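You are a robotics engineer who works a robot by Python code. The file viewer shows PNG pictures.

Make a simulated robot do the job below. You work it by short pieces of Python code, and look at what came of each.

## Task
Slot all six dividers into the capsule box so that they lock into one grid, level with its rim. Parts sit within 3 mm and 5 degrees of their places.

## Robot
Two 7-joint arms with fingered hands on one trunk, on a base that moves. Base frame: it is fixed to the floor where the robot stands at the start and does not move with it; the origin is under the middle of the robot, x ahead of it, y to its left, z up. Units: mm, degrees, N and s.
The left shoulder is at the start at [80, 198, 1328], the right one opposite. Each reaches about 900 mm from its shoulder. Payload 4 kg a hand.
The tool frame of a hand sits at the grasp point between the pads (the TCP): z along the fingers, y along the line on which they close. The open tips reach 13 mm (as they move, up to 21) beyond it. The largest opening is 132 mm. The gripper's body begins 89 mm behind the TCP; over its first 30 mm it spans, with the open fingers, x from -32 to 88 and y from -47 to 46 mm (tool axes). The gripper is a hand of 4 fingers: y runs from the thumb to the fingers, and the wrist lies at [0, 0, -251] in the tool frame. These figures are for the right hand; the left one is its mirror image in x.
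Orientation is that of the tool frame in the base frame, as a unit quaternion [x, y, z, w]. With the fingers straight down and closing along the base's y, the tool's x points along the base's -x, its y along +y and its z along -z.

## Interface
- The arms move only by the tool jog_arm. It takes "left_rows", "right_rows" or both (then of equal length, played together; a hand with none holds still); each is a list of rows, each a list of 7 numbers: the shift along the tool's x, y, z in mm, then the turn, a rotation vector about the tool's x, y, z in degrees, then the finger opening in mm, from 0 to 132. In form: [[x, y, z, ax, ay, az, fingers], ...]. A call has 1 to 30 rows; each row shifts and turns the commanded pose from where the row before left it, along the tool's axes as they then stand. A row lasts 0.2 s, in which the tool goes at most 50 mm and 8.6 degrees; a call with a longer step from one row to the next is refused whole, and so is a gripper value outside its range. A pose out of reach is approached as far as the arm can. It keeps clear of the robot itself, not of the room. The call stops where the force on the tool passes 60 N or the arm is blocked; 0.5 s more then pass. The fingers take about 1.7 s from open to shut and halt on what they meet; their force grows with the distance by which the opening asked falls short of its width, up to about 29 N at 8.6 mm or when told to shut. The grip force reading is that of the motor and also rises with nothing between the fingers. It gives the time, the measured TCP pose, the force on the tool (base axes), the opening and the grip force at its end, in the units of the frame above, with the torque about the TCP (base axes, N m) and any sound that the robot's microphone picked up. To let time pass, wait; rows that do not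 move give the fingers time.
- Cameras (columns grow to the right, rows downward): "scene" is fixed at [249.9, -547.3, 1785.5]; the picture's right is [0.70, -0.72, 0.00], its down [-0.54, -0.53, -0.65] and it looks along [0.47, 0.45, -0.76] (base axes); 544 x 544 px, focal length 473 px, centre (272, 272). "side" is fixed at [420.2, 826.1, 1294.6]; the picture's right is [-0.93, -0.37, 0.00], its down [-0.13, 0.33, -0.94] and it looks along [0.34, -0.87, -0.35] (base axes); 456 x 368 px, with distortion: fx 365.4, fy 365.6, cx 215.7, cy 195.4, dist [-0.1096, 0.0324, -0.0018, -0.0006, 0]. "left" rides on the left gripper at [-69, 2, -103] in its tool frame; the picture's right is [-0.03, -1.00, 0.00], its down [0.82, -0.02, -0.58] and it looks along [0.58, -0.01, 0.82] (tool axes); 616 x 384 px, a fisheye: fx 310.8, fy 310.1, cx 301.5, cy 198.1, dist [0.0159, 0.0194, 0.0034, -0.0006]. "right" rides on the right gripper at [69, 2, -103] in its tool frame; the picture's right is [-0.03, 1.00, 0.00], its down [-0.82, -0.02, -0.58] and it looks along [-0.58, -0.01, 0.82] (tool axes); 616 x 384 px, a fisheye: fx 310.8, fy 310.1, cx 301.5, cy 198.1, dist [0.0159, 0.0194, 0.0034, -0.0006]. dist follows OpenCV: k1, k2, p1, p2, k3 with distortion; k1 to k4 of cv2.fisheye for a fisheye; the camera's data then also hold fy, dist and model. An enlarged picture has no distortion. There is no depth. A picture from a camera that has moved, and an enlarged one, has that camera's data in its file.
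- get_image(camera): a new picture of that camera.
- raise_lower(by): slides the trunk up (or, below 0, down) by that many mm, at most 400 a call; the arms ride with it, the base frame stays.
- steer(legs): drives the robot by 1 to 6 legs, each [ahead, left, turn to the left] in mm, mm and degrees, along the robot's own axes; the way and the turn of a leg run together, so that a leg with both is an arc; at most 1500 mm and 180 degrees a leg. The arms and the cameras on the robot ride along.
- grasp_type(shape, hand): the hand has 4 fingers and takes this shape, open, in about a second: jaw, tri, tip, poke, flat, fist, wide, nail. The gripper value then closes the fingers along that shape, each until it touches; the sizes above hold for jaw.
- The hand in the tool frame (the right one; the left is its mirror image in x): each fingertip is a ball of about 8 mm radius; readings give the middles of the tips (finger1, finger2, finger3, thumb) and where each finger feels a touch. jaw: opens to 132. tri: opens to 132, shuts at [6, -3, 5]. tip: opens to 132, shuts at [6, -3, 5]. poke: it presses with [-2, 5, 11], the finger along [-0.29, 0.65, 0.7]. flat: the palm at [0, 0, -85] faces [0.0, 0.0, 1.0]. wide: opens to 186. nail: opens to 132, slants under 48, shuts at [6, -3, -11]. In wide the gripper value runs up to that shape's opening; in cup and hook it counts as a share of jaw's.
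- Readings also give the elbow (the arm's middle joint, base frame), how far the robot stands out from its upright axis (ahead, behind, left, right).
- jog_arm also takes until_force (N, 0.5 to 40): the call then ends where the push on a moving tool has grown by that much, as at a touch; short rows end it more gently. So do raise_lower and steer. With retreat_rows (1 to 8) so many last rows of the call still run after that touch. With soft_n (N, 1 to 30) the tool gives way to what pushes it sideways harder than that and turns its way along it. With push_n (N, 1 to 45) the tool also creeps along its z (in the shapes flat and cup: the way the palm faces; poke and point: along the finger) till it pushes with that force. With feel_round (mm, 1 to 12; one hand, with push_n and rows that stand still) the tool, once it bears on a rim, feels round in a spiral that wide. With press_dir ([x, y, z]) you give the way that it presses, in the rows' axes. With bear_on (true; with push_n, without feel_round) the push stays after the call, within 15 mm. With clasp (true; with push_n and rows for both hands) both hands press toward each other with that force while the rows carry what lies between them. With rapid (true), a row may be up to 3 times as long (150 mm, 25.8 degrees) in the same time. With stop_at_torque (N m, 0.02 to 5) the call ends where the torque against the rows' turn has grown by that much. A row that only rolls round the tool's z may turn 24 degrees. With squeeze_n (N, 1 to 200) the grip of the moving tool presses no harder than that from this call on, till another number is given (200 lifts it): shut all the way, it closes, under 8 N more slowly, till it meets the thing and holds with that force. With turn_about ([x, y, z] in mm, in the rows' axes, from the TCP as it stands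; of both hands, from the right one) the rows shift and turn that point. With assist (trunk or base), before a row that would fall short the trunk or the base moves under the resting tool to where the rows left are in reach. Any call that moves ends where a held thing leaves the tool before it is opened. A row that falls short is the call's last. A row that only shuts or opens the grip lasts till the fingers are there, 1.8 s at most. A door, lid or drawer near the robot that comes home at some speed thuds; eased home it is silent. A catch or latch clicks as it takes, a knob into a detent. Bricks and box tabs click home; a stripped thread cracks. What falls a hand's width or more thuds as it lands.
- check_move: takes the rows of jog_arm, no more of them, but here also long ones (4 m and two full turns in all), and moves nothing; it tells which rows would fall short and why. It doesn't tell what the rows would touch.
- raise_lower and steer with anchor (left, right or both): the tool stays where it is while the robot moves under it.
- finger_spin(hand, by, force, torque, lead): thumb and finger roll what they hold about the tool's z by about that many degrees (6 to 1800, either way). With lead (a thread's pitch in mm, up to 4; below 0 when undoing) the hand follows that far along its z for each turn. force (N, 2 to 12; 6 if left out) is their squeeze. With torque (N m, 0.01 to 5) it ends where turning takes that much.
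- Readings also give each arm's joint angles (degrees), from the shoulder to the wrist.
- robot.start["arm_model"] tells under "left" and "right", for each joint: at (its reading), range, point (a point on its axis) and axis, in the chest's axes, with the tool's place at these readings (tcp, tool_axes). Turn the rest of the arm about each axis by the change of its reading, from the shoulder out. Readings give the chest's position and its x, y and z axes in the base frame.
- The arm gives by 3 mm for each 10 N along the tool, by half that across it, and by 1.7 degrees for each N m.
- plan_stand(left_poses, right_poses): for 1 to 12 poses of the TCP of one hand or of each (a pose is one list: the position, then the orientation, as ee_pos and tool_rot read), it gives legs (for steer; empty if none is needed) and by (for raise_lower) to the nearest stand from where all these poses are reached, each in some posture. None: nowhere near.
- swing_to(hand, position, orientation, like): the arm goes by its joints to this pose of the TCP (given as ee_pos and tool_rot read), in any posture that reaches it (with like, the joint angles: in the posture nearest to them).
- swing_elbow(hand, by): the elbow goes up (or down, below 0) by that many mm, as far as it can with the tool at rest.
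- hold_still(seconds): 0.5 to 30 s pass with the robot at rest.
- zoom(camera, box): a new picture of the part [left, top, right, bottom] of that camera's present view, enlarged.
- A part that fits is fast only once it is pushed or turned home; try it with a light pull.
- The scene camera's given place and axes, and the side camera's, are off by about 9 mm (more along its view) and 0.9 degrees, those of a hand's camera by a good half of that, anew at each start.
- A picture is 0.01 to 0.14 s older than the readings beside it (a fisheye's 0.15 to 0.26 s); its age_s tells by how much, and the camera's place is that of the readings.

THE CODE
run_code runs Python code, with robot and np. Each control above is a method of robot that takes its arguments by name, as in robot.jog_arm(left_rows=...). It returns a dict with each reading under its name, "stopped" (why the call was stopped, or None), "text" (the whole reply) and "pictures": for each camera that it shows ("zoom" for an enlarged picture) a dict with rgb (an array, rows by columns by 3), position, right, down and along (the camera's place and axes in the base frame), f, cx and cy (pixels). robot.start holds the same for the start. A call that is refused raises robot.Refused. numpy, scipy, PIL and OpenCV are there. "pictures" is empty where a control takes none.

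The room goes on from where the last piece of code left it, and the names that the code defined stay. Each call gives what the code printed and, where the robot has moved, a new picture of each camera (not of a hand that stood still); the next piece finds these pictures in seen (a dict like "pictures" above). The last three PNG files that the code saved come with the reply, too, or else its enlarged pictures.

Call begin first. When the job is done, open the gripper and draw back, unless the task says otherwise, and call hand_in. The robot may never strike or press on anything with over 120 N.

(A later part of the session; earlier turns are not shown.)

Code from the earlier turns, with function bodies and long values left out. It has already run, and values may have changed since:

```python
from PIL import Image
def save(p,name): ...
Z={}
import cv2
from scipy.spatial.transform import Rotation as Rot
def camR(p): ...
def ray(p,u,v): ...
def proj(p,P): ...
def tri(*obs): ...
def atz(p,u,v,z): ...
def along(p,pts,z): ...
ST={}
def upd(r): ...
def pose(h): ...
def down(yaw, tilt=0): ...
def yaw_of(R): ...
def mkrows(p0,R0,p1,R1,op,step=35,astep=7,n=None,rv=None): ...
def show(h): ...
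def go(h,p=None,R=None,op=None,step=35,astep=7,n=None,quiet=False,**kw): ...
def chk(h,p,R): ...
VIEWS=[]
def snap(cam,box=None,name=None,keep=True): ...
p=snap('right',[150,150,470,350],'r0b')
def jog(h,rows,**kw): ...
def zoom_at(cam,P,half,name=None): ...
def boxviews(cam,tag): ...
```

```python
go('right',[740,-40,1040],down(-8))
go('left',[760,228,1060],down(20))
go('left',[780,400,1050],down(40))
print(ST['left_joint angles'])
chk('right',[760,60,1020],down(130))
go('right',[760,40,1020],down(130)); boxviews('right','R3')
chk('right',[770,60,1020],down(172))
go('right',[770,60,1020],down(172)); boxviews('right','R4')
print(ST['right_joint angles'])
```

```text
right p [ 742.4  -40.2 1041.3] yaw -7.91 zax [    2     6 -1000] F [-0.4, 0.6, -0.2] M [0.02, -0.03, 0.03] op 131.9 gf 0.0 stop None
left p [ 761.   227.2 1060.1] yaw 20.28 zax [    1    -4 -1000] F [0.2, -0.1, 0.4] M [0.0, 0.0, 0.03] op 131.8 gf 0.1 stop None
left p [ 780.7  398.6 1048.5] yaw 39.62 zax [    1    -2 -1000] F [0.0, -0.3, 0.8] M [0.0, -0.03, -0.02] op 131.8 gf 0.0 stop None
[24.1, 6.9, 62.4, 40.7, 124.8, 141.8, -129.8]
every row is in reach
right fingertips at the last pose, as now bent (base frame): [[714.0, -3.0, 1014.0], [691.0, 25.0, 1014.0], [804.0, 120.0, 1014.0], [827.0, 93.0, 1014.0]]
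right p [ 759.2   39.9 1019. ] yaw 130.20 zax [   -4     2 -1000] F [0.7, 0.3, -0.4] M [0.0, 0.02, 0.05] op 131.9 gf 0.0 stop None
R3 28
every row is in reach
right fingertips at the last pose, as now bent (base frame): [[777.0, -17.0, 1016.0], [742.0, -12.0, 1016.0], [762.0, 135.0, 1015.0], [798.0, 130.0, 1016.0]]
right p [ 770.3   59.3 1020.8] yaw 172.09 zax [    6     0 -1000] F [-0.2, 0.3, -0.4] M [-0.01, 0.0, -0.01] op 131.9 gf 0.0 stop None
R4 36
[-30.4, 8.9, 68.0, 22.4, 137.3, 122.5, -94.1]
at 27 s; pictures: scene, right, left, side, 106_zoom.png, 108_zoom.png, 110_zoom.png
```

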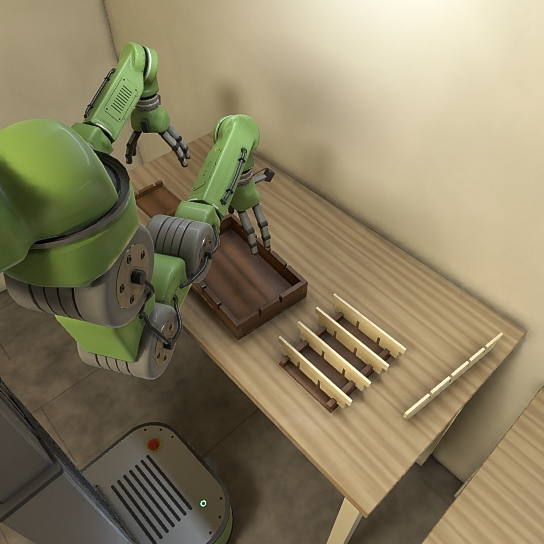

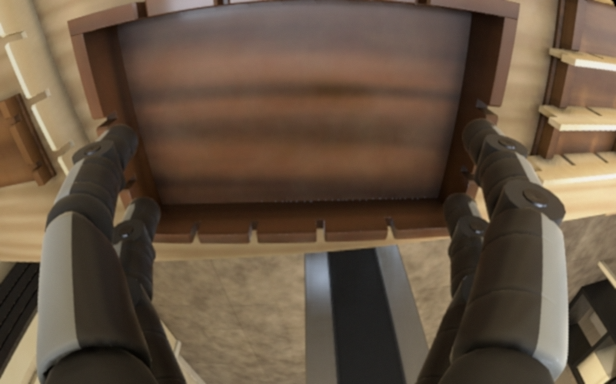

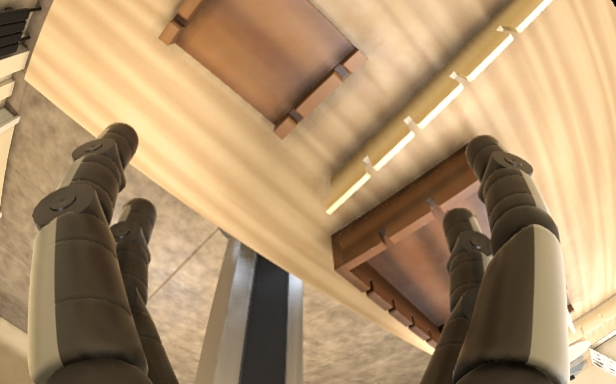

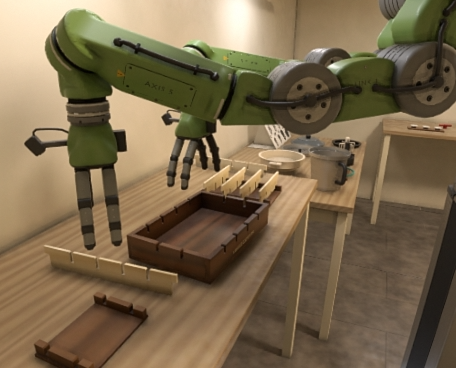

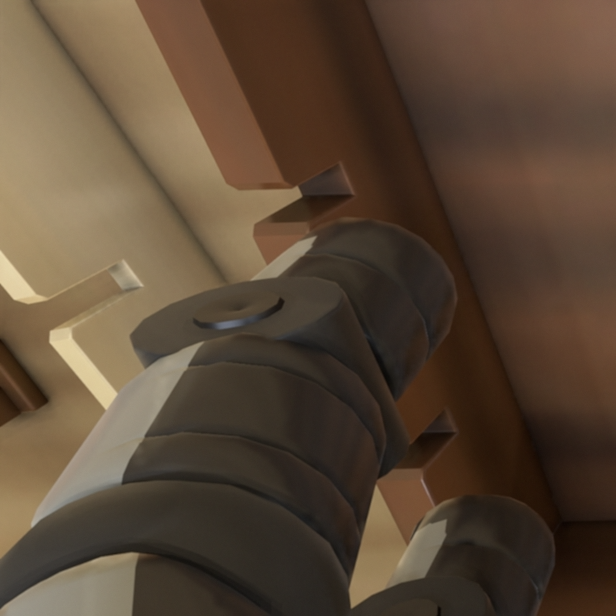

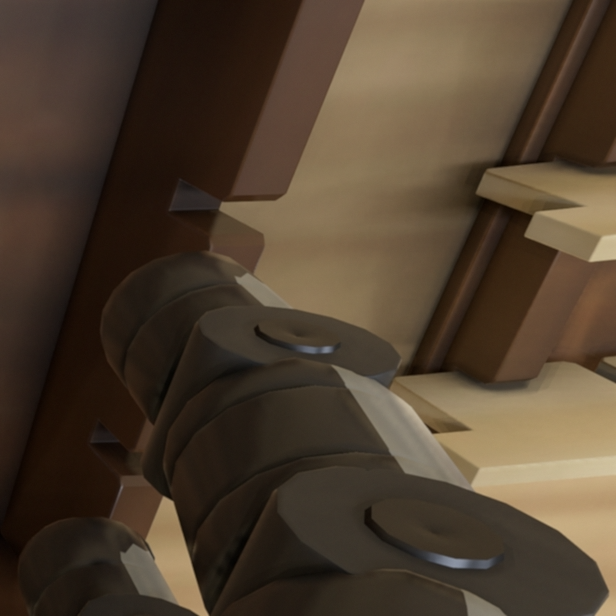

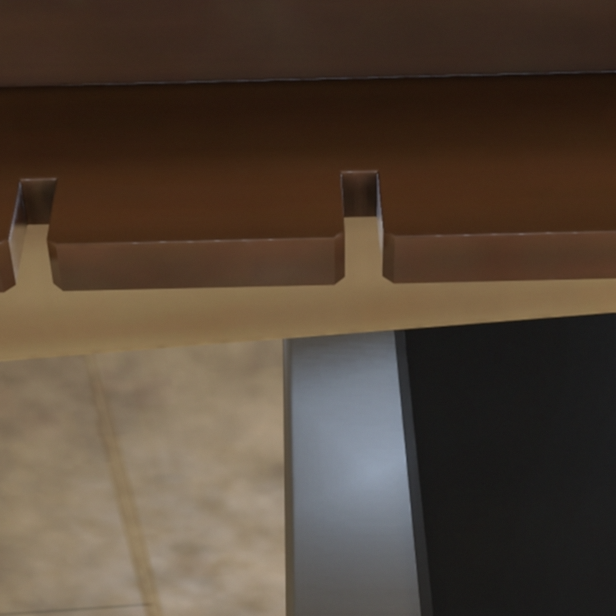

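```python
go('right',[780,-250,1040],down(82))
go('left',[770,200,1040],down(82)); boxviews('left','L0')
go('left',[760,100,1000],down(82)); boxviews('left','L1')
go('left',[770,80,1030],down(10)); boxviews('left','L2')
go('left',[750,100,1030],down(130)); boxviews('left','L3')
go('left',[730,80,1020],down(172)); boxviews('left','L4')
print(ST['left_joint angles'])
chk('left',[740,30,1020],down(230))
```

```text
right p [ 780.9 -249.1 1040.1] yaw 81.81 zax [    0    -3 -1000] F [0.6, -0.4, 0.1] M [0.03, -0.01, 0.0] op 131.9 gf 0.0 stop None
left p [ 769.9  199.5 1040. ] yaw 82.13 zax [   -7     2 -1000] F [-0.1, 0.5, 0.1] M [0.02, -0.01, 0.0] op 131.8 gf 0.1 stop None
L0 45
left p [761.3 102.2 999.6] yaw 82.13 zax [    5     7 -1000] F [0.4, 0.1, -0.2] M [0.01, 0.0, 0.02] op 131.8 gf 0.2 stop None
L1 51
left p [ 769.2   79.7 1030.2] yaw 9.76 zax [    1    -8 -1000] F [-0.1, 0.7, 0.0] M [-0.01, 0.02, -0.02] op 131.8 gf 0.1 stop None
L2 58
left p [ 749.7   99.9 1029.1] yaw 130.05 zax [   -4     2 -1000] F [-0.8, -0.5, 0.1] M [0.0, -0.02, -0.03] op 131.8 gf 0.1 stop None
L3 65
left p [ 731.    79.7 1019.1] yaw 171.74 zax [    2     6 -1000] F [0.4, -1.3, -0.6] M [0.0, -0.03, -0.02] op 131.8 gf 0.1 stop None
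L4 72
[-16.8, -9.0, 56.0, 67.4, 116.2, 151.9, 35.0]
every row is in reach
left fingertips at the last pose, as now bent (base frame): [[784.0, -31.0, 1016.0], [807.0, -3.0, 1016.0], [694.0, 91.0, 1016.0], [671.0, 64.0, 1016.0]]
at 43 s; pictures: scene, right, left, side, 180_zoom.png, 182_zoom.png, 184_zoom.png
```

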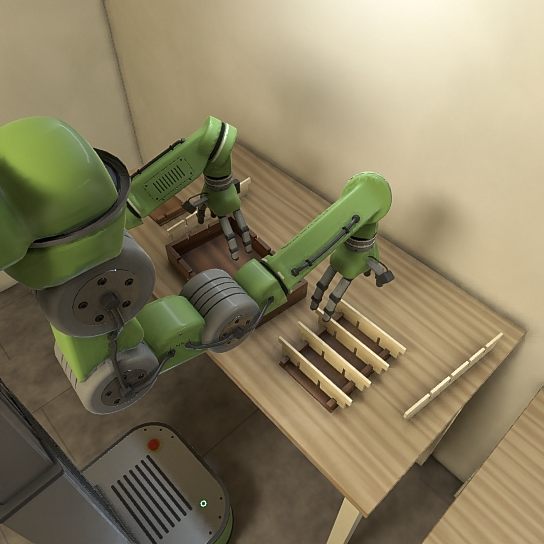

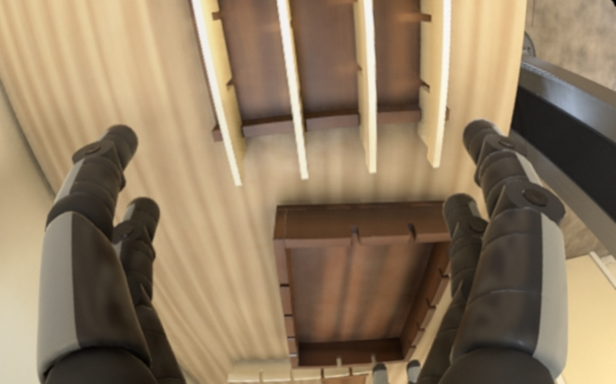

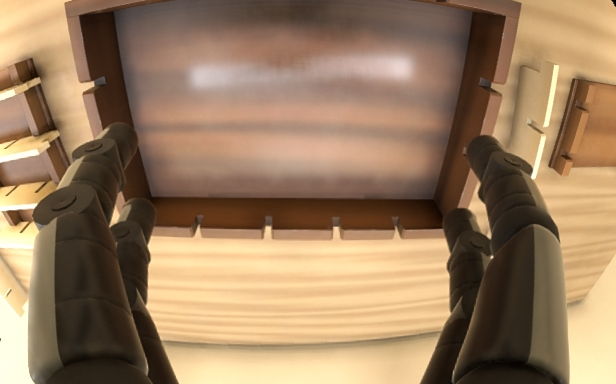

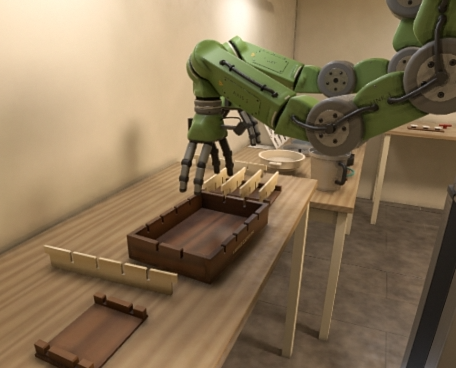

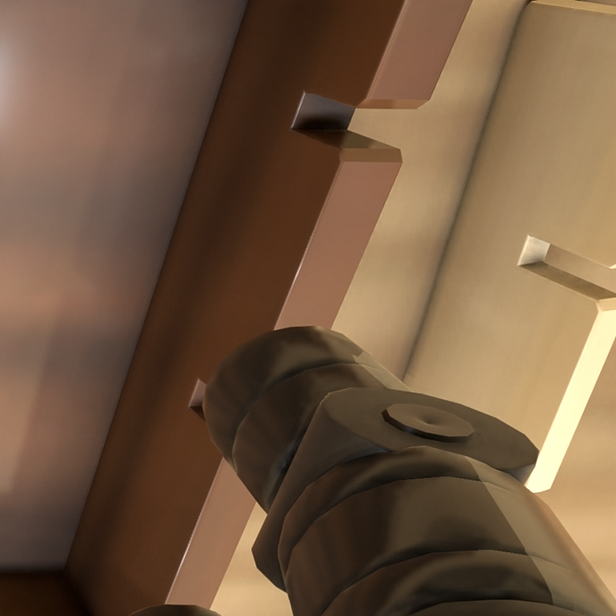

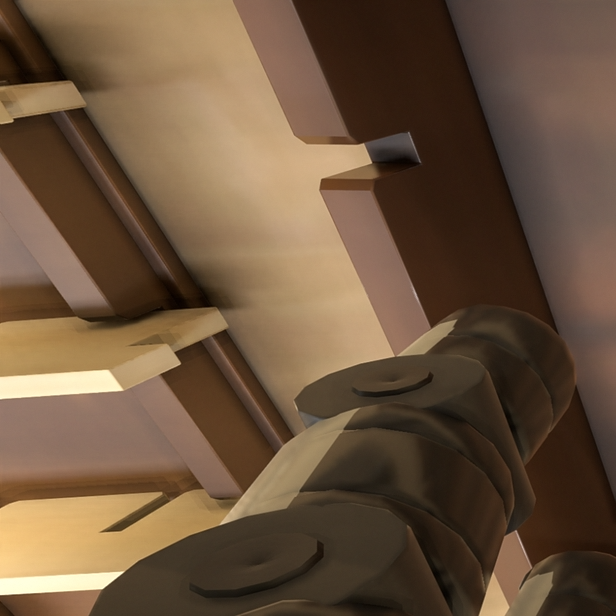

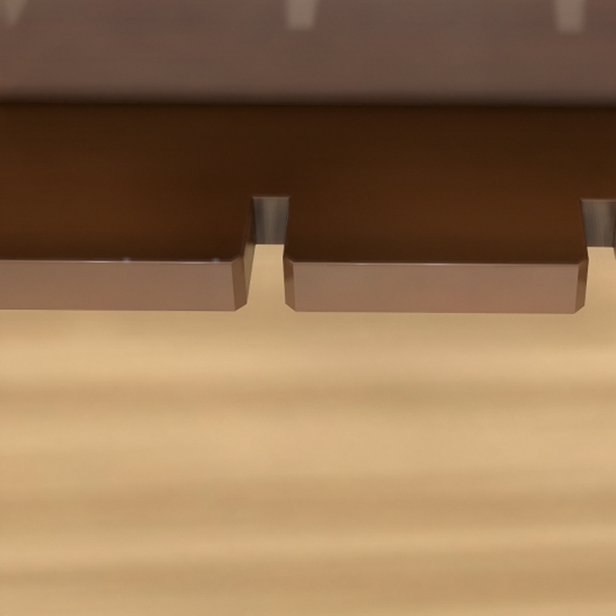

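```python
from scipy.optimize import least_squares
from scipy.ndimage import map_coordinates, gaussian_filter
from matplotlib.path import Path as MPath
```

```text
Traceback (most recent call last):
  File "code11", line 4, in <module>
    from matplotlib.path import Path as MPath
ModuleNotFoundError: No module named 'matplotlib'
at 43 s; pictures: none, as the robot has not moved
```

```python
lib = r'''
from scipy.optimize import least_squares
from scipy.ndimage import map_coordinates, gaussian_filter
CAL={'left':np.zeros(6),'right':np.zeros(6),'scene':np.zeros(6),'side':np.zeros(6)}
def corr(p,cal=None,extra=None):
    c=np.array((cal or CAL)[p['cam']],float)
    if extra is not None: c=c+extra
    R=camR(p); U,_,Vt=np.linalg.svd(R); R=U@Vt
    q=dict(p); q['position']=np.array(p['position'])+c[:3]@R
    R2=Rot.from_rotvec(np.radians(c[3:])).as_matrix().T@R
    q['right'],q['down'],q['along']=R2; return q
def fproj(p,P):
    q=(P-p['position'])@camR(p).T
    f=p['f']; fy=p.get('fy',f); z=q[:,2]
    if p.get('model')=='fisheye':
        r=np.hypot(q[:,0],q[:,1])+1e-9; th=np.arctan2(r,z); k=p['dist']; t2=th*th
        s=th*(1+t2*(k[0]+t2*(k[1]+t2*(k[2]+t2*k[3]))))/r
        return np.c_[q[:,0]*s*f+p['cx'],q[:,1]*s*fy+p['cy']]
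    if p.get('model')=='radial': return proj(p,P)
    z=np.where(z<1,1e-3,z)
    return np.c_[q[:,0]/z*f+p['cx'],q[:,1]/z*fy+p['cy']]
def inpoly(poly,x,y):
    ins=np.zeros(x.shape,bool); n=len(poly)
    for i in range(n):
        x1,y1=poly[i];x2,y2=poly[(i+1)%n]
        if y1==y2: continue
        ins^=((y1>y)!=(y2>y))&(x<(x2-x1)*(y-y1)/(y2-y1)+x1)
    return ins
# prism: (origin, Rmatrix columns s,n,z , profile (k,2), thickness)
def pr_edges(pr):
    o,M,poly,t=pr; k=len(poly)
    A=o+np.c_[poly[:,0],np.full(k,-t/2),poly[:,1]]@M.T
    B=o+np.c_[poly[:,0],np.full(k,t/2),poly[:,1]]@M.T
    return np.concatenate([np.stack([A,np.roll(A,-1,0)],1),np.stack([B,np.roll(B,-1,0)],1),np.stack([A,B],1)])
def occluded(prs,P,C):
    occ=np.zeros(len(P),bool); D=C-P; L=np.linalg.norm(D,axis=1); D=D/L[:,None]
    for o,M,poly,t in prs:
        p=(P-o)@M; d=D@M; d=np.where(abs(d)<1e-6,1e-6,d)
        lo=np.array([poly[:,0].min(),-t/2,poly[:,1].min()])+0.05; hi=np.array([poly[:,0].max(),t/2,poly[:,1].max()])-0.05
        ta=(lo-p)/d; tb=(hi-p)/d
        t0=np.maximum(np.minimum(ta,tb).max(1),0.4); t1=np.minimum(np.maximum(ta,tb).min(1),L)
        ok=np.where(t1>t0)[0]
        if len(ok)==0: continue
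        fr=np.array([0.002,.03,.1,.2,.3,.4,.5,.6,.7,.8,.9,.998])
        tt=t0[ok,None]+(t1-t0)[ok,None]*fr
        x=p[ok,0,None]+d[ok,0,None]*tt; y=p[ok,2,None]+d[ok,2,None]*tt
        occ[ok]|=inpoly(poly,x,y).any(1)
    return occ
def notch_top(s0,s1,ns,w,c,d):
    pts=[(s0,0)]
    for s in ns: pts+=[(s-w/2-c,0),(s-w/2,-c),(s-w/2,-d),(s+w/2,-d),(s+w/2,-c),(s+w/2+c,0)]
    return pts+[(s1,0)]
def box_prisms(b):
    R=Rot.from_euler('z',b['yaw'],degrees=True).as_matrix(); o=np.array([b['x'],b['y'],b['z']])
    W,L,t,H=b['W'],b['L'],b['t'],b['H']; prs=[]
    M2=R@np.array([[0,-1,0],[1,0,0],[0,0,1.]])
    for sg in(-1,1):
        prs.append((o+R[:,0]*sg*(W-t)/2,M2,np.array(notch_top(-L/2,L/2,[b['b%d'%i] for i in range(4)],b['w'],b['c'],b['d'])+[(L/2,-H),(-L/2,-H)]),t))
        prs.append((o+R[:,1]*sg*(L-t)/2,R,np.array(notch_top(-W/2+t,W/2-t,[b['a0'],b['a1']],b['w'],b['c'],b['d'])+[(W/2-t,-H),(-W/2+t,-H)]),t))
    return prs
def box_edges(b):
    E=np.concatenate([pr_edges(p) for p in box_prisms(b)]); return E
FING=[np.array(x,float) for x in ([(25,384),(28,215),(65,155),(108,118),(140,125),(142,185),(164,205),(162,300),(192,384)],[(410,384),(444,290),(438,205),(470,180),(457,125),(490,113),(535,148),(572,210),(574,384)])]
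def fingermask(p,P):
    if p['cam'] not in('left','right') or p.get('nomask'): return np.zeros(len(P),bool)
    q=dict(p); q.update(f=310.8,fy=310.1,cx=301.5,cy=198.1,dist=[0.0159,0.0194,0.0034,-0.0006],model='fisheye')
    uv=fproj(q,P); m=np.zeros(len(P),bool)
    for poly in p.get('mask',FING): m|=inpoly(poly,uv[:,0],uv[:,1])
    return m
def prep(p):
    if 'g' not in p:
        im=np.asarray(p['rgb'],np.float32); im=np.sqrt(im+8)*16
        p['g']=np.stack([gaussian_filter(im[...,i],0.9) for i in range(3)])
def samples(E,ds=2.5,use=None):
    idx=[];fr=[]
    for i,(a,b) in enumerate(E):
        if use is not None and not use[i]: continue
        L=np.linalg.norm(b-a)
        if L<3.5: continue
        n=max(2,int((L-2)/(ds if L>25 else ds/2)))
        idx+= [i]*n; fr+=list(np.linspace(1.2/L,1-1.2/L,n))
    return np.array(idx),np.array(fr)
def match(p,q,E,prs,idx,fr,rmm,thr=2.0):
    prep(p); P=E[idx,0]+(E[idx,1]-E[idx,0])*fr[:,None]
    T=E[idx,1]-E[idx,0]; T/=np.linalg.norm(T,axis=1)[:,None]
    uv=fproj(q,P); H,W=p['rgb'].shape[:2]
    ok=(uv[:,0]>6)&(uv[:,0]<W-6)&(uv[:,1]>6)&(uv[:,1]<H-6)&(((P-q['position'])@q['along'])>20)
    k=np.where(ok)[0]
    if len(k)==0: return None
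    k=k[~fingermask(q,P[k])]
    if len(k)==0: return None
    k=k[~occluded(prs,P[k],q['position'])]
    if len(k)==0: return None
    t=fproj(q,P[k]+T[k]*0.5)-uv[k]; t/=np.linalg.norm(t,axis=1)[:,None]+1e-9; n=np.c_[-t[:,1],t[:,0]]
    sc=p['f']/((P[k]-q['position'])@q['along'] if p.get('model')!='fisheye' else np.linalg.norm(P[k]-q['position'],axis=1))
    r=np.maximum(rmm*sc,1.5); s=np.arange(-np.ceil(r.max())-1,np.ceil(r.max())+1.01,0.5)
    prof=0
    for off in(-1.5,0,1.5):
        X=uv[k,None,:]+t[:,None,:]*off+n[:,None,:]*s[None,:,None]
        prof=prof+np.stack([map_coordinates(p['g'][c],[X[...,1]-PIX,X[...,0]-PIX],order=1,mode='nearest') for c in range(3)],-1)/3
    G=np.linalg.norm(prof[:,2:]-prof[:,:-2],axis=-1); s=s[1:-1]
    pk=np.zeros(G.shape,bool); pk[:,1:-1]=(G[:,1:-1]>=G[:,2:])&(G[:,1:-1]>G[:,:-2])
    sco=np.where(pk&(abs(s)[None]<=r[:,None])&(G>thr),np.sqrt(G)*np.exp(-0.7*(s[None]/r[:,None])**2),0)
    j=sco.argmax(1); a=np.arange(len(k)); good=sco[a,j]>0; j=np.clip(j,1,G.shape[1]-2)
    g0,g1,g2=G[a,j-1],G[a,j],G[a,j+1]; dd=s[j]+0.25*(g0-g2)/(g0-2*g1+g2-1e-9)
    return dict(idx=idx[k][good],fr=fr[k][good],uv=(uv[k]+n*dd[:,None])[good],n=n[good],sc=sc[good],w=np.minimum(1,g1[good]/10)**0.5,nall=len(k))
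PIX=0.5
def resid(q,E,m):
    P=E[m['idx'],0]+(E[m['idx'],1]-E[m['idx'],0])*m['fr'][:,None]
    return ((fproj(q,P)-m['uv'])*m['n']).sum(1)/m['sc']*m['w']
def overlay(p,q,E,prs,name=None,scale=1,col=(0,255,0),im=None):
    if im is None:
        im=np.ascontiguousarray(np.asarray(p['rgb']).astype('uint8')); im=cv2.resize(im,None,fx=scale,fy=scale,interpolation=cv2.INTER_CUBIC)
    idx=[];fr=[]
    for i,(a,b) in enumerate(E):
        n=max(2,int(np.linalg.norm(b-a)/1.0)); idx+=[i]*n; fr+=list(np.linspace(0,1,n))
    idx=np.array(idx);fr=np.array(fr); P=E[idx,0]+(E[idx,1]-E[idx,0])*fr[:,None]
    P=P[~occluded(prs,P,q['position'])]; uv=fproj(q,P)*scale
    for u,v in uv:
        if 0<=u<im.shape[1] and 0<=v<im.shape[0]: im[int(v),int(u)]=col
    if name: Image.fromarray(im).save(name)
    return im
'''
open('lib.py','w').write(lib); exec(lib)
B=dict(x=746,y=60,z=918,yaw=-7.6,W=204,L=315,t=10,H=48,a0=-39,a1=21,b0=-80,b1=-15,b2=44,b3=98.5,w=7,c=2,d=15)
full=[p for p in VIEWS if p.get('model')=='fisheye']
ims=[overlay(p,corr(p),box_edges(B),box_prisms(B)) for p in full]
Image.fromarray(np.vstack([np.hstack(ims[0:2]),np.hstack(ims[2:4]),np.hstack([ims[4],ims[5]])])).save('o1.png')
Image.fromarray(np.vstack([np.hstack(ims[6:8]),np.hstack(ims[8:10])])).save('o2.png')
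```

```text
at 43 s; pictures: o1.png, o2.png
```

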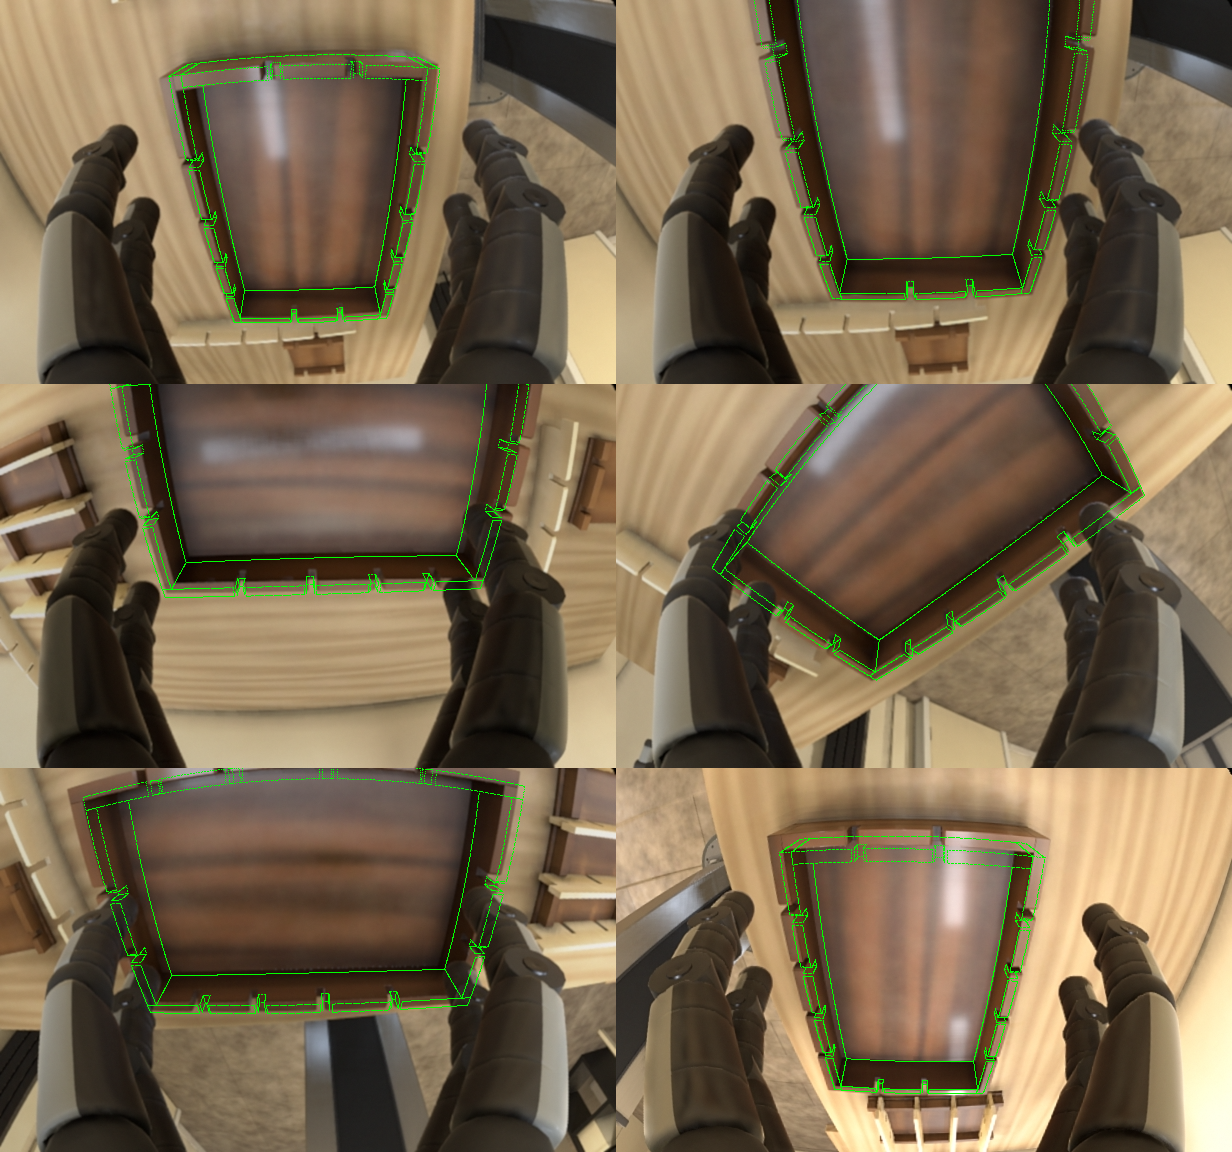

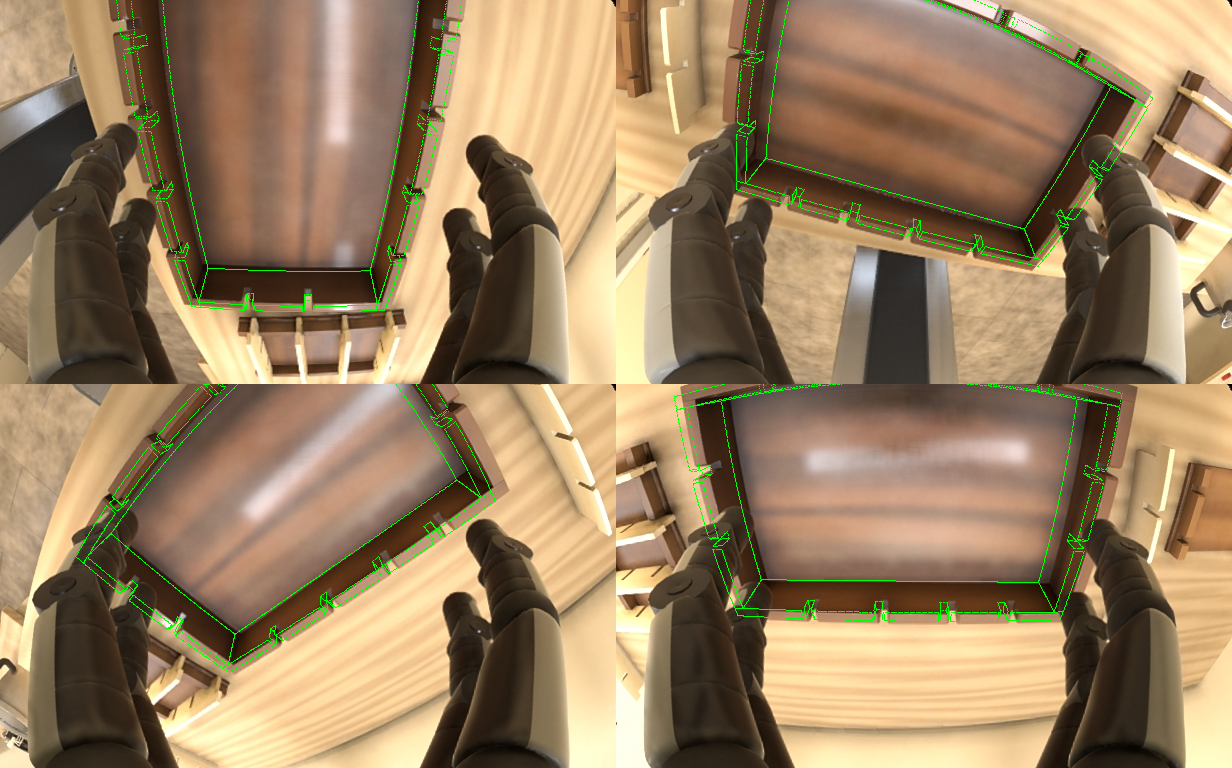

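```python
F={p['tag']:p for p in full}
obs=[('R0',1,-1,161,77),('R0',-1,-1,437,64),('R0',1,1,233,320),('R0',-1,1,389,314),('R1',1,1,213,299),('R1',-1,1,416,292),('R2',1,-1,166,208),('R3',-1,1,257,296),('R3',-1,-1,524,108),('R4',1,1,69,20),('R4',1,-1,519,18),
('L0',-1,1,152,69),('L0',1,1,433,71),('L0',-1,-1,212,322),('L0',1,-1,367,327),('L1',-1,-1,187,305),('L1',1,-1,385,313),('L2',1,-1,530,105),('L2',-1,-1,419,269),('L2',-1,1,115,190),('L3',1,1,508,105),('L3',1,-1,233,288),('L4',-1,-1,65,2),('L4',-1,1,521,3)]
def f0(x):
    cal={'left':x[6:12],'right':x[12:18]}; R=Rot.from_euler('z',x[3],degrees=True); out=[]
    for t,sa,sb,u,v in obs:
        P=x[:3]+R.apply([sa*x[4]/2,sb*x[5]/2,0]); out+=list(fproj(corr(F[t],cal),P[None])[0]-[u,v])
    return np.r_[out,x[6:]/np.tile([4,4,4,.5,.5,.5],2)]
s=least_squares(f0,np.r_[746,60,918,-7.6,204,315,np.zeros(12)],loss='soft_l1')
np.set_printoptions(precision=2)
print(s.x,s.fun[:48].reshape(-1,2).T)
B.update(zip(['x','y','z','yaw','W','L'],s.x[:6])); CAL['left']=s.x[6:12];CAL['right']=s.x[12:]
import time
def fitbox(views,keys,rs,calfree=True,viewfree=False):
    global B
    tags=sorted({p['tag'] for p in views})
    for rmm in rs:
        E=box_edges(B); prs=box_prisms(B); idx,fr=samples(E,5)
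        ms=[(p,match(p,corr(p,extra=EX.get(p['tag'])),E,prs,idx,fr,rmm)) for p in views]; ms=[(p,m) for p,m in ms if m is not None and len(m['idx'])]
        nk=len(keys); x0=np.r_[[B[k] for k in keys],CAL['left'],CAL['right']]
        def f(x):
            b=dict(B); b.update(zip(keys,x)); cal={'left':x[nk:nk+6],'right':x[nk+6:nk+12]} if calfree else CAL; E=box_edges(b)
            return np.concatenate([resid(corr(p,cal,EX.get(p['tag'])),E,m) for p,m in ms]+[x[nk:]/np.tile([4,4,4,.5,.5,.5],2),(x[:nk]-x0[:nk])*0.1])
        s=least_squares(f,x0,loss='cauchy',f_scale=max(0.3,rmm/4),max_nfev=8)
        B.update(zip(keys,map(float,s.x)))
        if calfree: CAL['left']=s.x[nk:nk+6];CAL['right']=s.x[nk+6:]
        print(rmm,len(s.fun),'med',round(np.median(abs(s.fun)),3),{k:round(v,2) for k,v in B.items()},CAL['left'],CAL['right'])
    return ms
EX={}
t0=time.time()
ms=fitbox(full,list(B.keys()),[3,2.5,2,1.5]); print(time.time()-t0)
```

```text
[743.58  67.41 913.72  -6.01 211.35 326.42  -1.61   2.92   2.21   0.98   0.42  -1.52   0.5    0.86   0.59  -0.71   0.84  -0.83] [[ 1.65  1.27  0.28 -2.58  4.95 -1.37  0.23 -0.67  0.6  -0.45 -2.42  1.66 -4.21  0.99  0.44 -0.82  1.48  6.04  0.47 -3.14 -0.14 -1.23 -0.28 -0.22]
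 [-2.87 -0.66  0.48  1.75 -0.13 -0.44  0.37 -0.07  2.3  10.14 -8.71  0.02  1.78 -0.78 -0.76 -0.38 -3.32 -8.21  2.05  0.62  2.59 -0.12  0.04 -0.02]]
3 5742 med 0.659 {'x': 745.16, 'y': 68.34, 'z': 915.67, 'yaw': -6.23, 'W': 214.11, 'L': 325.09, 't': 11.61, 'H': 48.83, 'a0': -39.55, 'a1': 20.89, 'b0': -80.58, 'b1': -17.18, 'b2': 42.62, 'b3': 98.42, 'w': 6.59, 'c': 1.29, 'd': 16.42} [-0.88  4.25  2.84  1.08  0.36 -1.14] [ 1.23  1.    1.5  -0.91  0.45 -0.91]
2.5 6375 med 0.517 {'x': 745.7, 'y': 68.93, 'z': 916.25, 'yaw': -6.42, 'W': 214.44, 'L': 324.33, 't': 11.91, 'H': 48.96, 'a0': -39.48, 'a1': 21.44, 'b0': -80.53, 'b1': -18.82, 'b2': 42.03, 'b3': 98.53, 'w': 6.77, 'c': 0.77, 'd': 18.35} [-0.71  4.65  3.1   1.11  0.36 -0.93] [ 0.81  1.71  2.39 -0.83  0.4  -0.94]
2 6552 med 0.448 {'x': 745.84, 'y': 69.11, 'z': 918.4, 'yaw': -6.52, 'W': 214.28, 'L': 323.89, 't': 11.91, 'H': 48.93, 'a0': -39.49, 'a1': 21.84, 'b0': -80.33, 'b1': -19.43, 'b2': 42.04, 'b3': 98.98, 'w': 7.13, 'c': 0.33, 'd': 19.15} [-0.51  6.    1.66  1.14  0.33 -0.87] [ 0.7   3.44  1.07 -0.76  0.36 -0.89]
1.5 6257 med 0.406 {'x': 745.88, 'y': 69.16, 'z': 919.68, 'yaw': -6.58, 'W': 214.16, 'L': 323.61, 't': 11.91, 'H': 48.9, 'a0': -39.58, 'a1': 22.02, 'b0': -80.24, 'b1': -19.57, 'b2': 42.19, 'b3': 99.19, 'w': 7.31, 'c': 0.05, 'd': 19.3} [-0.39  6.68  0.76  1.14  0.3  -0.84] [ 0.81  4.28  0.22 -0.75  0.31 -0.83]
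4.865019798278809
at 43 s; pictures: none, as the robot has not moved
```

```python
zs=[p for p in VIEWS if p.get('model')!='fisheye']
B['c']=1.5;B['w']=7
keys=[k for k in B if k!='c']
t0=time.time()
ms=fitbox(zs,keys,[2.5,2,1.5,1.2,1]); print(time.time()-t0)
E=box_edges(B);prs=box_prisms(B)
sel=[p for p in zs if p['tag']=='R0'][:4]+[p for p in zs if p['tag']=='L0'][:4]
ims=[overlay(p,corr(p),E,prs) for p in sel]
Image.fromarray(np.vstack([np.hstack(ims[0:2]),np.hstack(ims[2:4])])).save('o1.png')
Image.fromarray(np.vstack([np.hstack(ims[4:6]),np.hstack(ims[6:8])])).save('o2.png')
```

```text
2.5 6898 med 0.41 {'x': 745.99, 'y': 69.34, 'z': 919.44, 'yaw': -6.6, 'W': 214.05, 'L': 323.71, 't': 11.76, 'H': 49.72, 'a0': -39.87, 'a1': 21.99, 'b0': -79.28, 'b1': -20.13, 'b2': 41.92, 'b3': 99.02, 'w': 6.9, 'c': 1.5, 'd': 19.1} [-0.04  6.52  0.96  1.21  0.24 -0.75] [ 0.33  3.54  0.59 -0.79  0.34 -0.73]
2 6820 med 0.368 {'x': 746.05, 'y': 69.42, 'z': 919.66, 'yaw': -6.6, 'W': 214.04, 'L': 323.65, 't': 11.77, 'H': 49.75, 'a0': -39.92, 'a1': 22.02, 'b0': -78.82, 'b1': -20.2, 'b2': 41.88, 'b3': 98.97, 'w': 7.03, 'c': 1.5, 'd': 19.09} [-0.02  6.56  0.79  1.22  0.25 -0.75] [ 0.43  3.74  0.42 -0.77  0.31 -0.74]
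1.5 6534 med 0.319 {'x': 746.13, 'y': 69.48, 'z': 919.59, 'yaw': -6.57, 'W': 214.05, 'L': 323.56, 't': 11.8, 'H': 49.75, 'a0': -39.92, 'a1': 22.05, 'b0': -78.81, 'b1': -20.2, 'b2': 41.85, 'b3': 98.97, 'w': 7.13, 'c': 1.5, 'd': 19.12} [-0.05  6.43  0.9   1.21  0.26 -0.77] [ 0.43  3.88  0.5  -0.73  0.29 -0.78]
1.2 6229 med 0.273 {'x': 746.19, 'y': 69.53, 'z': 919.41, 'yaw': -6.55, 'W': 214.15, 'L': 323.62, 't': 11.82, 'H': 49.75, 'a0': -39.93, 'a1': 22.09, 'b0': -78.89, 'b1': -20.25, 'b2': 41.86, 'b3': 99.0, 'w': 7.2, 'c': 1.5, 'd': 19.13} [-0.01  6.34  0.95  1.22  0.26 -0.79] [ 0.41  3.91  0.54 -0.71  0.29 -0.82]
1 5988 med 0.235 {'x': 746.23, 'y': 69.59, 'z': 919.28, 'yaw': -6.56, 'W': 214.2, 'L': 323.61, 't': 11.82, 'H': 49.74, 'a0': -39.96, 'a1': 22.1, 'b0': -78.95, 'b1': -20.3, 'b2': 41.81, 'b3': 99.0, 'w': 7.23, 'c': 1.5, 'd': 19.1} [ 0.02  6.32  1.    1.24  0.26 -0.79] [ 0.46  3.87  0.58 -0.7   0.27 -0.83]
16.028417110443115
at 43 s; pictures: o1.png, o2.png
```

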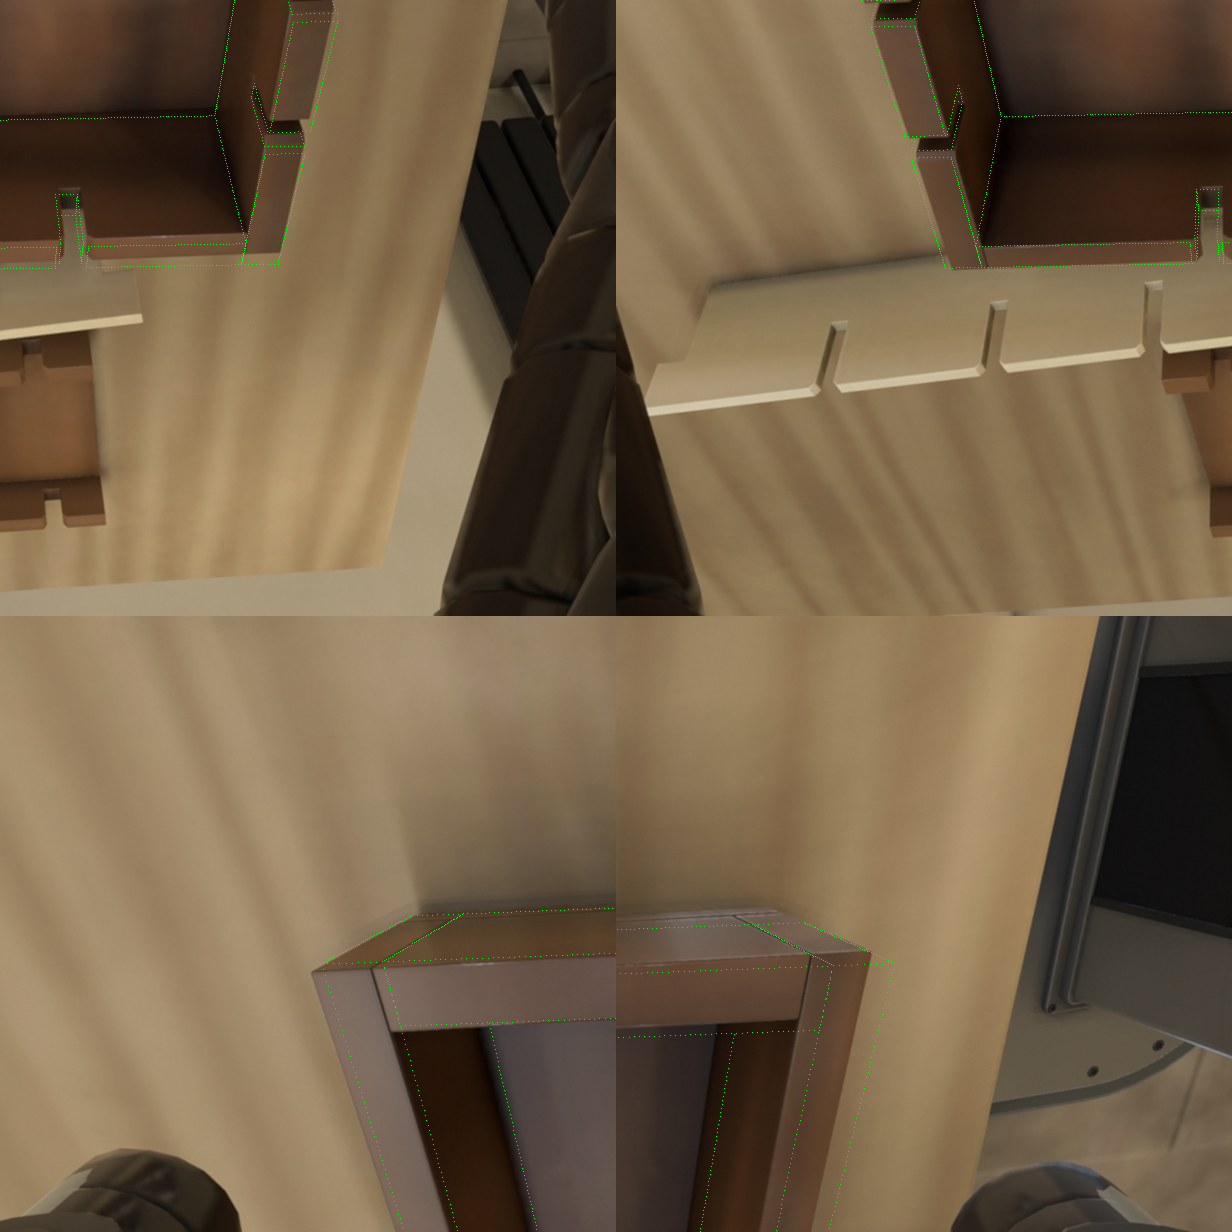

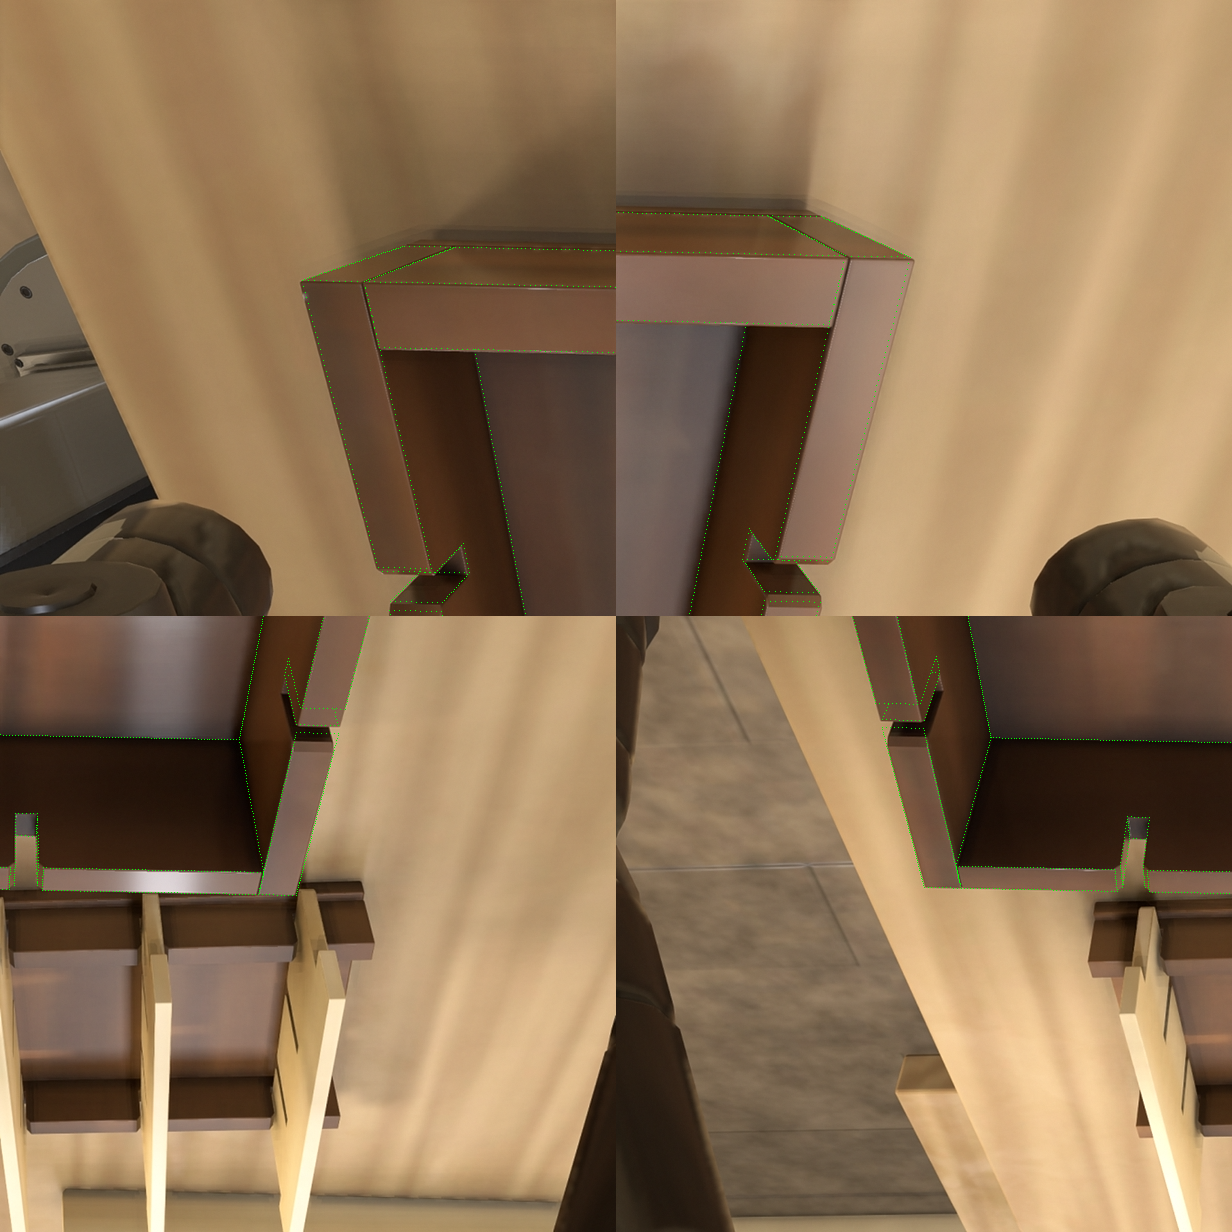

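```python
B['b0']=-87
ms=fitbox([p for p in zs if p['cam']=='left'],keys,[2.5,1.5,1,0.7])
def fitview(views,rs,x=None,E=None,prs=None):
    if E is None: E=box_edges(B); prs=box_prisms(B)
    idx,fr=samples(E,4); x=np.zeros(6) if x is None else x
    for rmm in rs:
        ms=[(p,match(p,corr(p,extra=x),E,prs,idx,fr,rmm)) for p in views]; ms=[(p,m) for p,m in ms if m is not None and len(m['idx'])]
        f=lambda x: np.concatenate([resid(corr(p,extra=x),E,m) for p,m in ms]+[x*0.05])
        s=least_squares(f,x,loss='cauchy',f_scale=max(0.2,rmm/3),max_nfev=10); x=s.x
    return x,np.median(abs(s.fun)),len(s.fun),sum(m['nall'] for p,m in ms)
for t in F:
    x,med,n,na=fitview([p for p in zs if p['tag']==t],[5,4,4,3,3,2,1.5,1,0.7])
    print(t,x+CAL[F[t]['cam']],round(med,3),n,na)
```

```text
2.5 3569 med 0.242 {'x': 746.03, 'y': 69.96, 'z': 972.35, 'yaw': -6.95, 'W': 213.23, 'L': 322.56, 't': 11.72, 'H': 49.69, 'a0': -39.79, 'a1': 22.22, 'b0': -85.92, 'b1': -20.08, 'b2': 41.69, 'b3': 98.55, 'w': 7.1, 'c': 1.5, 'd': 19.07} [  0.6   36.57 -41.6    1.22   0.07  -0.43] [ -0.    -8.45  -0.   918.39 269.15 814.71]
1.5 3526 med 0.2 {'x': 746.13, 'y': 69.98, 'z': 972.25, 'yaw': -6.92, 'W': 213.23, 'L': 322.44, 't': 11.75, 'H': 49.63, 'a0': -39.82, 'a1': 22.16, 'b0': -85.77, 'b1': -20.07, 'b2': 41.69, 'b3': 98.48, 'w': 7.19, 'c': 1.5, 'd': 19.11} [  0.57  36.5  -41.44   1.22   0.09  -0.47] [  -0.   1712.74   -0.    724.91  -27.35  591.11]
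1 3394 med 0.173 {'x': 746.19, 'y': 69.99, 'z': 971.53, 'yaw': -6.91, 'W': 213.26, 'L': 322.35, 't': 11.77, 'H': 49.56, 'a0': -39.82, 'a1': 22.11, 'b0': -85.75, 'b1': -20.04, 'b2': 41.68, 'b3': 98.47, 'w': 7.23, 'c': 1.5, 'd': 19.1} [  0.57  36.11 -40.78   1.23   0.1   -0.48] [  -0.   1545.54   -0.    293.94 2217.78   15.57]
0.7 3210 med 0.148 {'x': 746.24, 'y': 69.99, 'z': 971.19, 'yaw': -6.9, 'W': 213.33, 'L': 322.39, 't': 11.8, 'H': 49.55, 'a0': -39.85, 'a1': 22.11, 'b0': -85.72, 'b1': -20.04, 'b2': 41.71, 'b3': 98.47, 'w': 7.25, 'c': 1.5, 'd': 19.12} [  0.59  35.89 -40.53   1.22   0.1   -0.5 ] [  -0.   1530.53   -0.    206.76 2207.34   -3.09]
R0 [  -0.   1530.53   -0.    206.76 2207.34   -3.09] 0.0 6 0
R1 [  -0.   1530.53   -0.    206.76 2207.34   -3.09] 0.0 6 0
R2 [  -0.   1530.53   -0.    206.76 2207.34   -3.09] 0.0 6 0
R3 [  -0.   1530.53   -0.    206.76 2207.34   -3.09] 0.0 6 0
R4 [  -0.   1530.53   -0.    206.76 2207.34   -3.09] 0.0 6 0
L0 [  0.45  34.18 -39.84   0.98   0.11  -0.52] 0.105 1555 1592
L1 [  0.81  35.43 -40.71   1.13   0.04  -0.59] 0.087 755 766
L2 [ -0.07  33.3  -40.83   0.77   0.23  -0.77] 0.109 614 615
L3 [  2.02  34.84 -40.34   0.97  -0.14   0.11] 0.154 868 873
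L4 [  0.52  34.38 -41.37   0.75   0.12  -0.5 ] 0.101 589 586
at 43 s; pictures: none, as the robot has not moved
```

```python
lib2=r'''
def gn(fdata,fprior,x,scale,it=6,h=1e-3):
    x=np.array(x,float)
    for k in range(it):
        r=fdata(x); pr=fprior(x); w=1/np.sqrt(1+(r/scale)**2)
        J=np.zeros((len(r)+len(pr),len(x)))
        for i in range(len(x)):
            y=x.copy(); y[i]+=h; J[:,i]=np.r_[(fdata(y)-r)*w,fprior(y)-pr]/h
        dx=-np.linalg.lstsq(J,np.r_[r*w,pr],rcond=None)[0]; x+=dx
        if abs(dx).max()<2e-3: break
    return x,fdata(x),J
def getms(views,E,prs,rmm,exf=None,ds=4,use=None,thr=2.0):
    idx,fr=samples(E,ds,use)
    ms=[(p,match(p,corr(p,extra=exf(p) if exf else None),E,prs,idx,fr,rmm,thr)) for p in views]
    return [(p,m) for p,m in ms if m is not None and len(m['idx'])]
def fitview(views,rs,x=None,E=None,prs=None):
    if E is None: E=box_edges(B); prs=box_prisms(B)
    x=np.zeros(6) if x is None else x
    for rmm in rs:
        ms=getms(views,E,prs,rmm,lambda p:x)
        x,r,J=gn(lambda x: np.concatenate([resid(corr(p,extra=x),E,m) for p,m in ms]),lambda x:x*0.1,x,max(0.2,rmm/2))
    return x,np.median(abs(r)),len(r),sum(m['nall'] for p,m in ms)
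'''
open('lib2.py','w').write(lib2); exec(lib2)
B['z']=917.4; CAL['left']=np.array([0.59,4.73,3.3,1.22,0.1,-0.5]); CAL['right']=np.array([0.46,3.0,2.0,-0.7,0.27,-0.83])
for t in F:
    x,med,n,na=fitview([F[t]],[5,4,4,3,3,2])
    x,med,n,na=fitview([p for p in zs if p['tag']==t],[3,3,2,1.5,1,0.7],x)
    EX[t]=x
    print(t,x+CAL[F[t]['cam']],round(med,3),n,na)
```

```text
R0 [ 2.67  5.36  1.53 -0.5   0.18  0.54] 0.116 1437 1502
R1 [-0.37  4.43  3.72 -0.36  0.42 -0.46] 0.084 748 771
R2 [-0.62  3.18  4.49 -0.48  0.97 -1.16] 0.11 612 634
R3 [-1.29  4.55  3.95 -0.52  0.36 -0.43] 0.124 788 808
R4 [-1.35  3.22  3.02 -0.49  0.42 -0.56] 0.139 761 774
L0 [ 0.81  3.19  4.12  0.98  0.11 -0.53] 0.106 1548 1591
L1 [ 0.54  4.64  3.43  1.12  0.04 -0.59] 0.087 748 766
L2 [-0.39  2.22  3.07  0.76  0.23 -0.76] 0.12 608 616
L3 [ 2.15  3.83  3.64  0.97 -0.13  0.11] 0.161 862 873
L4 [ 0.17  3.28  2.51  0.75  0.13 -0.49] 0.105 582 586
at 43 s; pictures: none, as the robot has not moved
```

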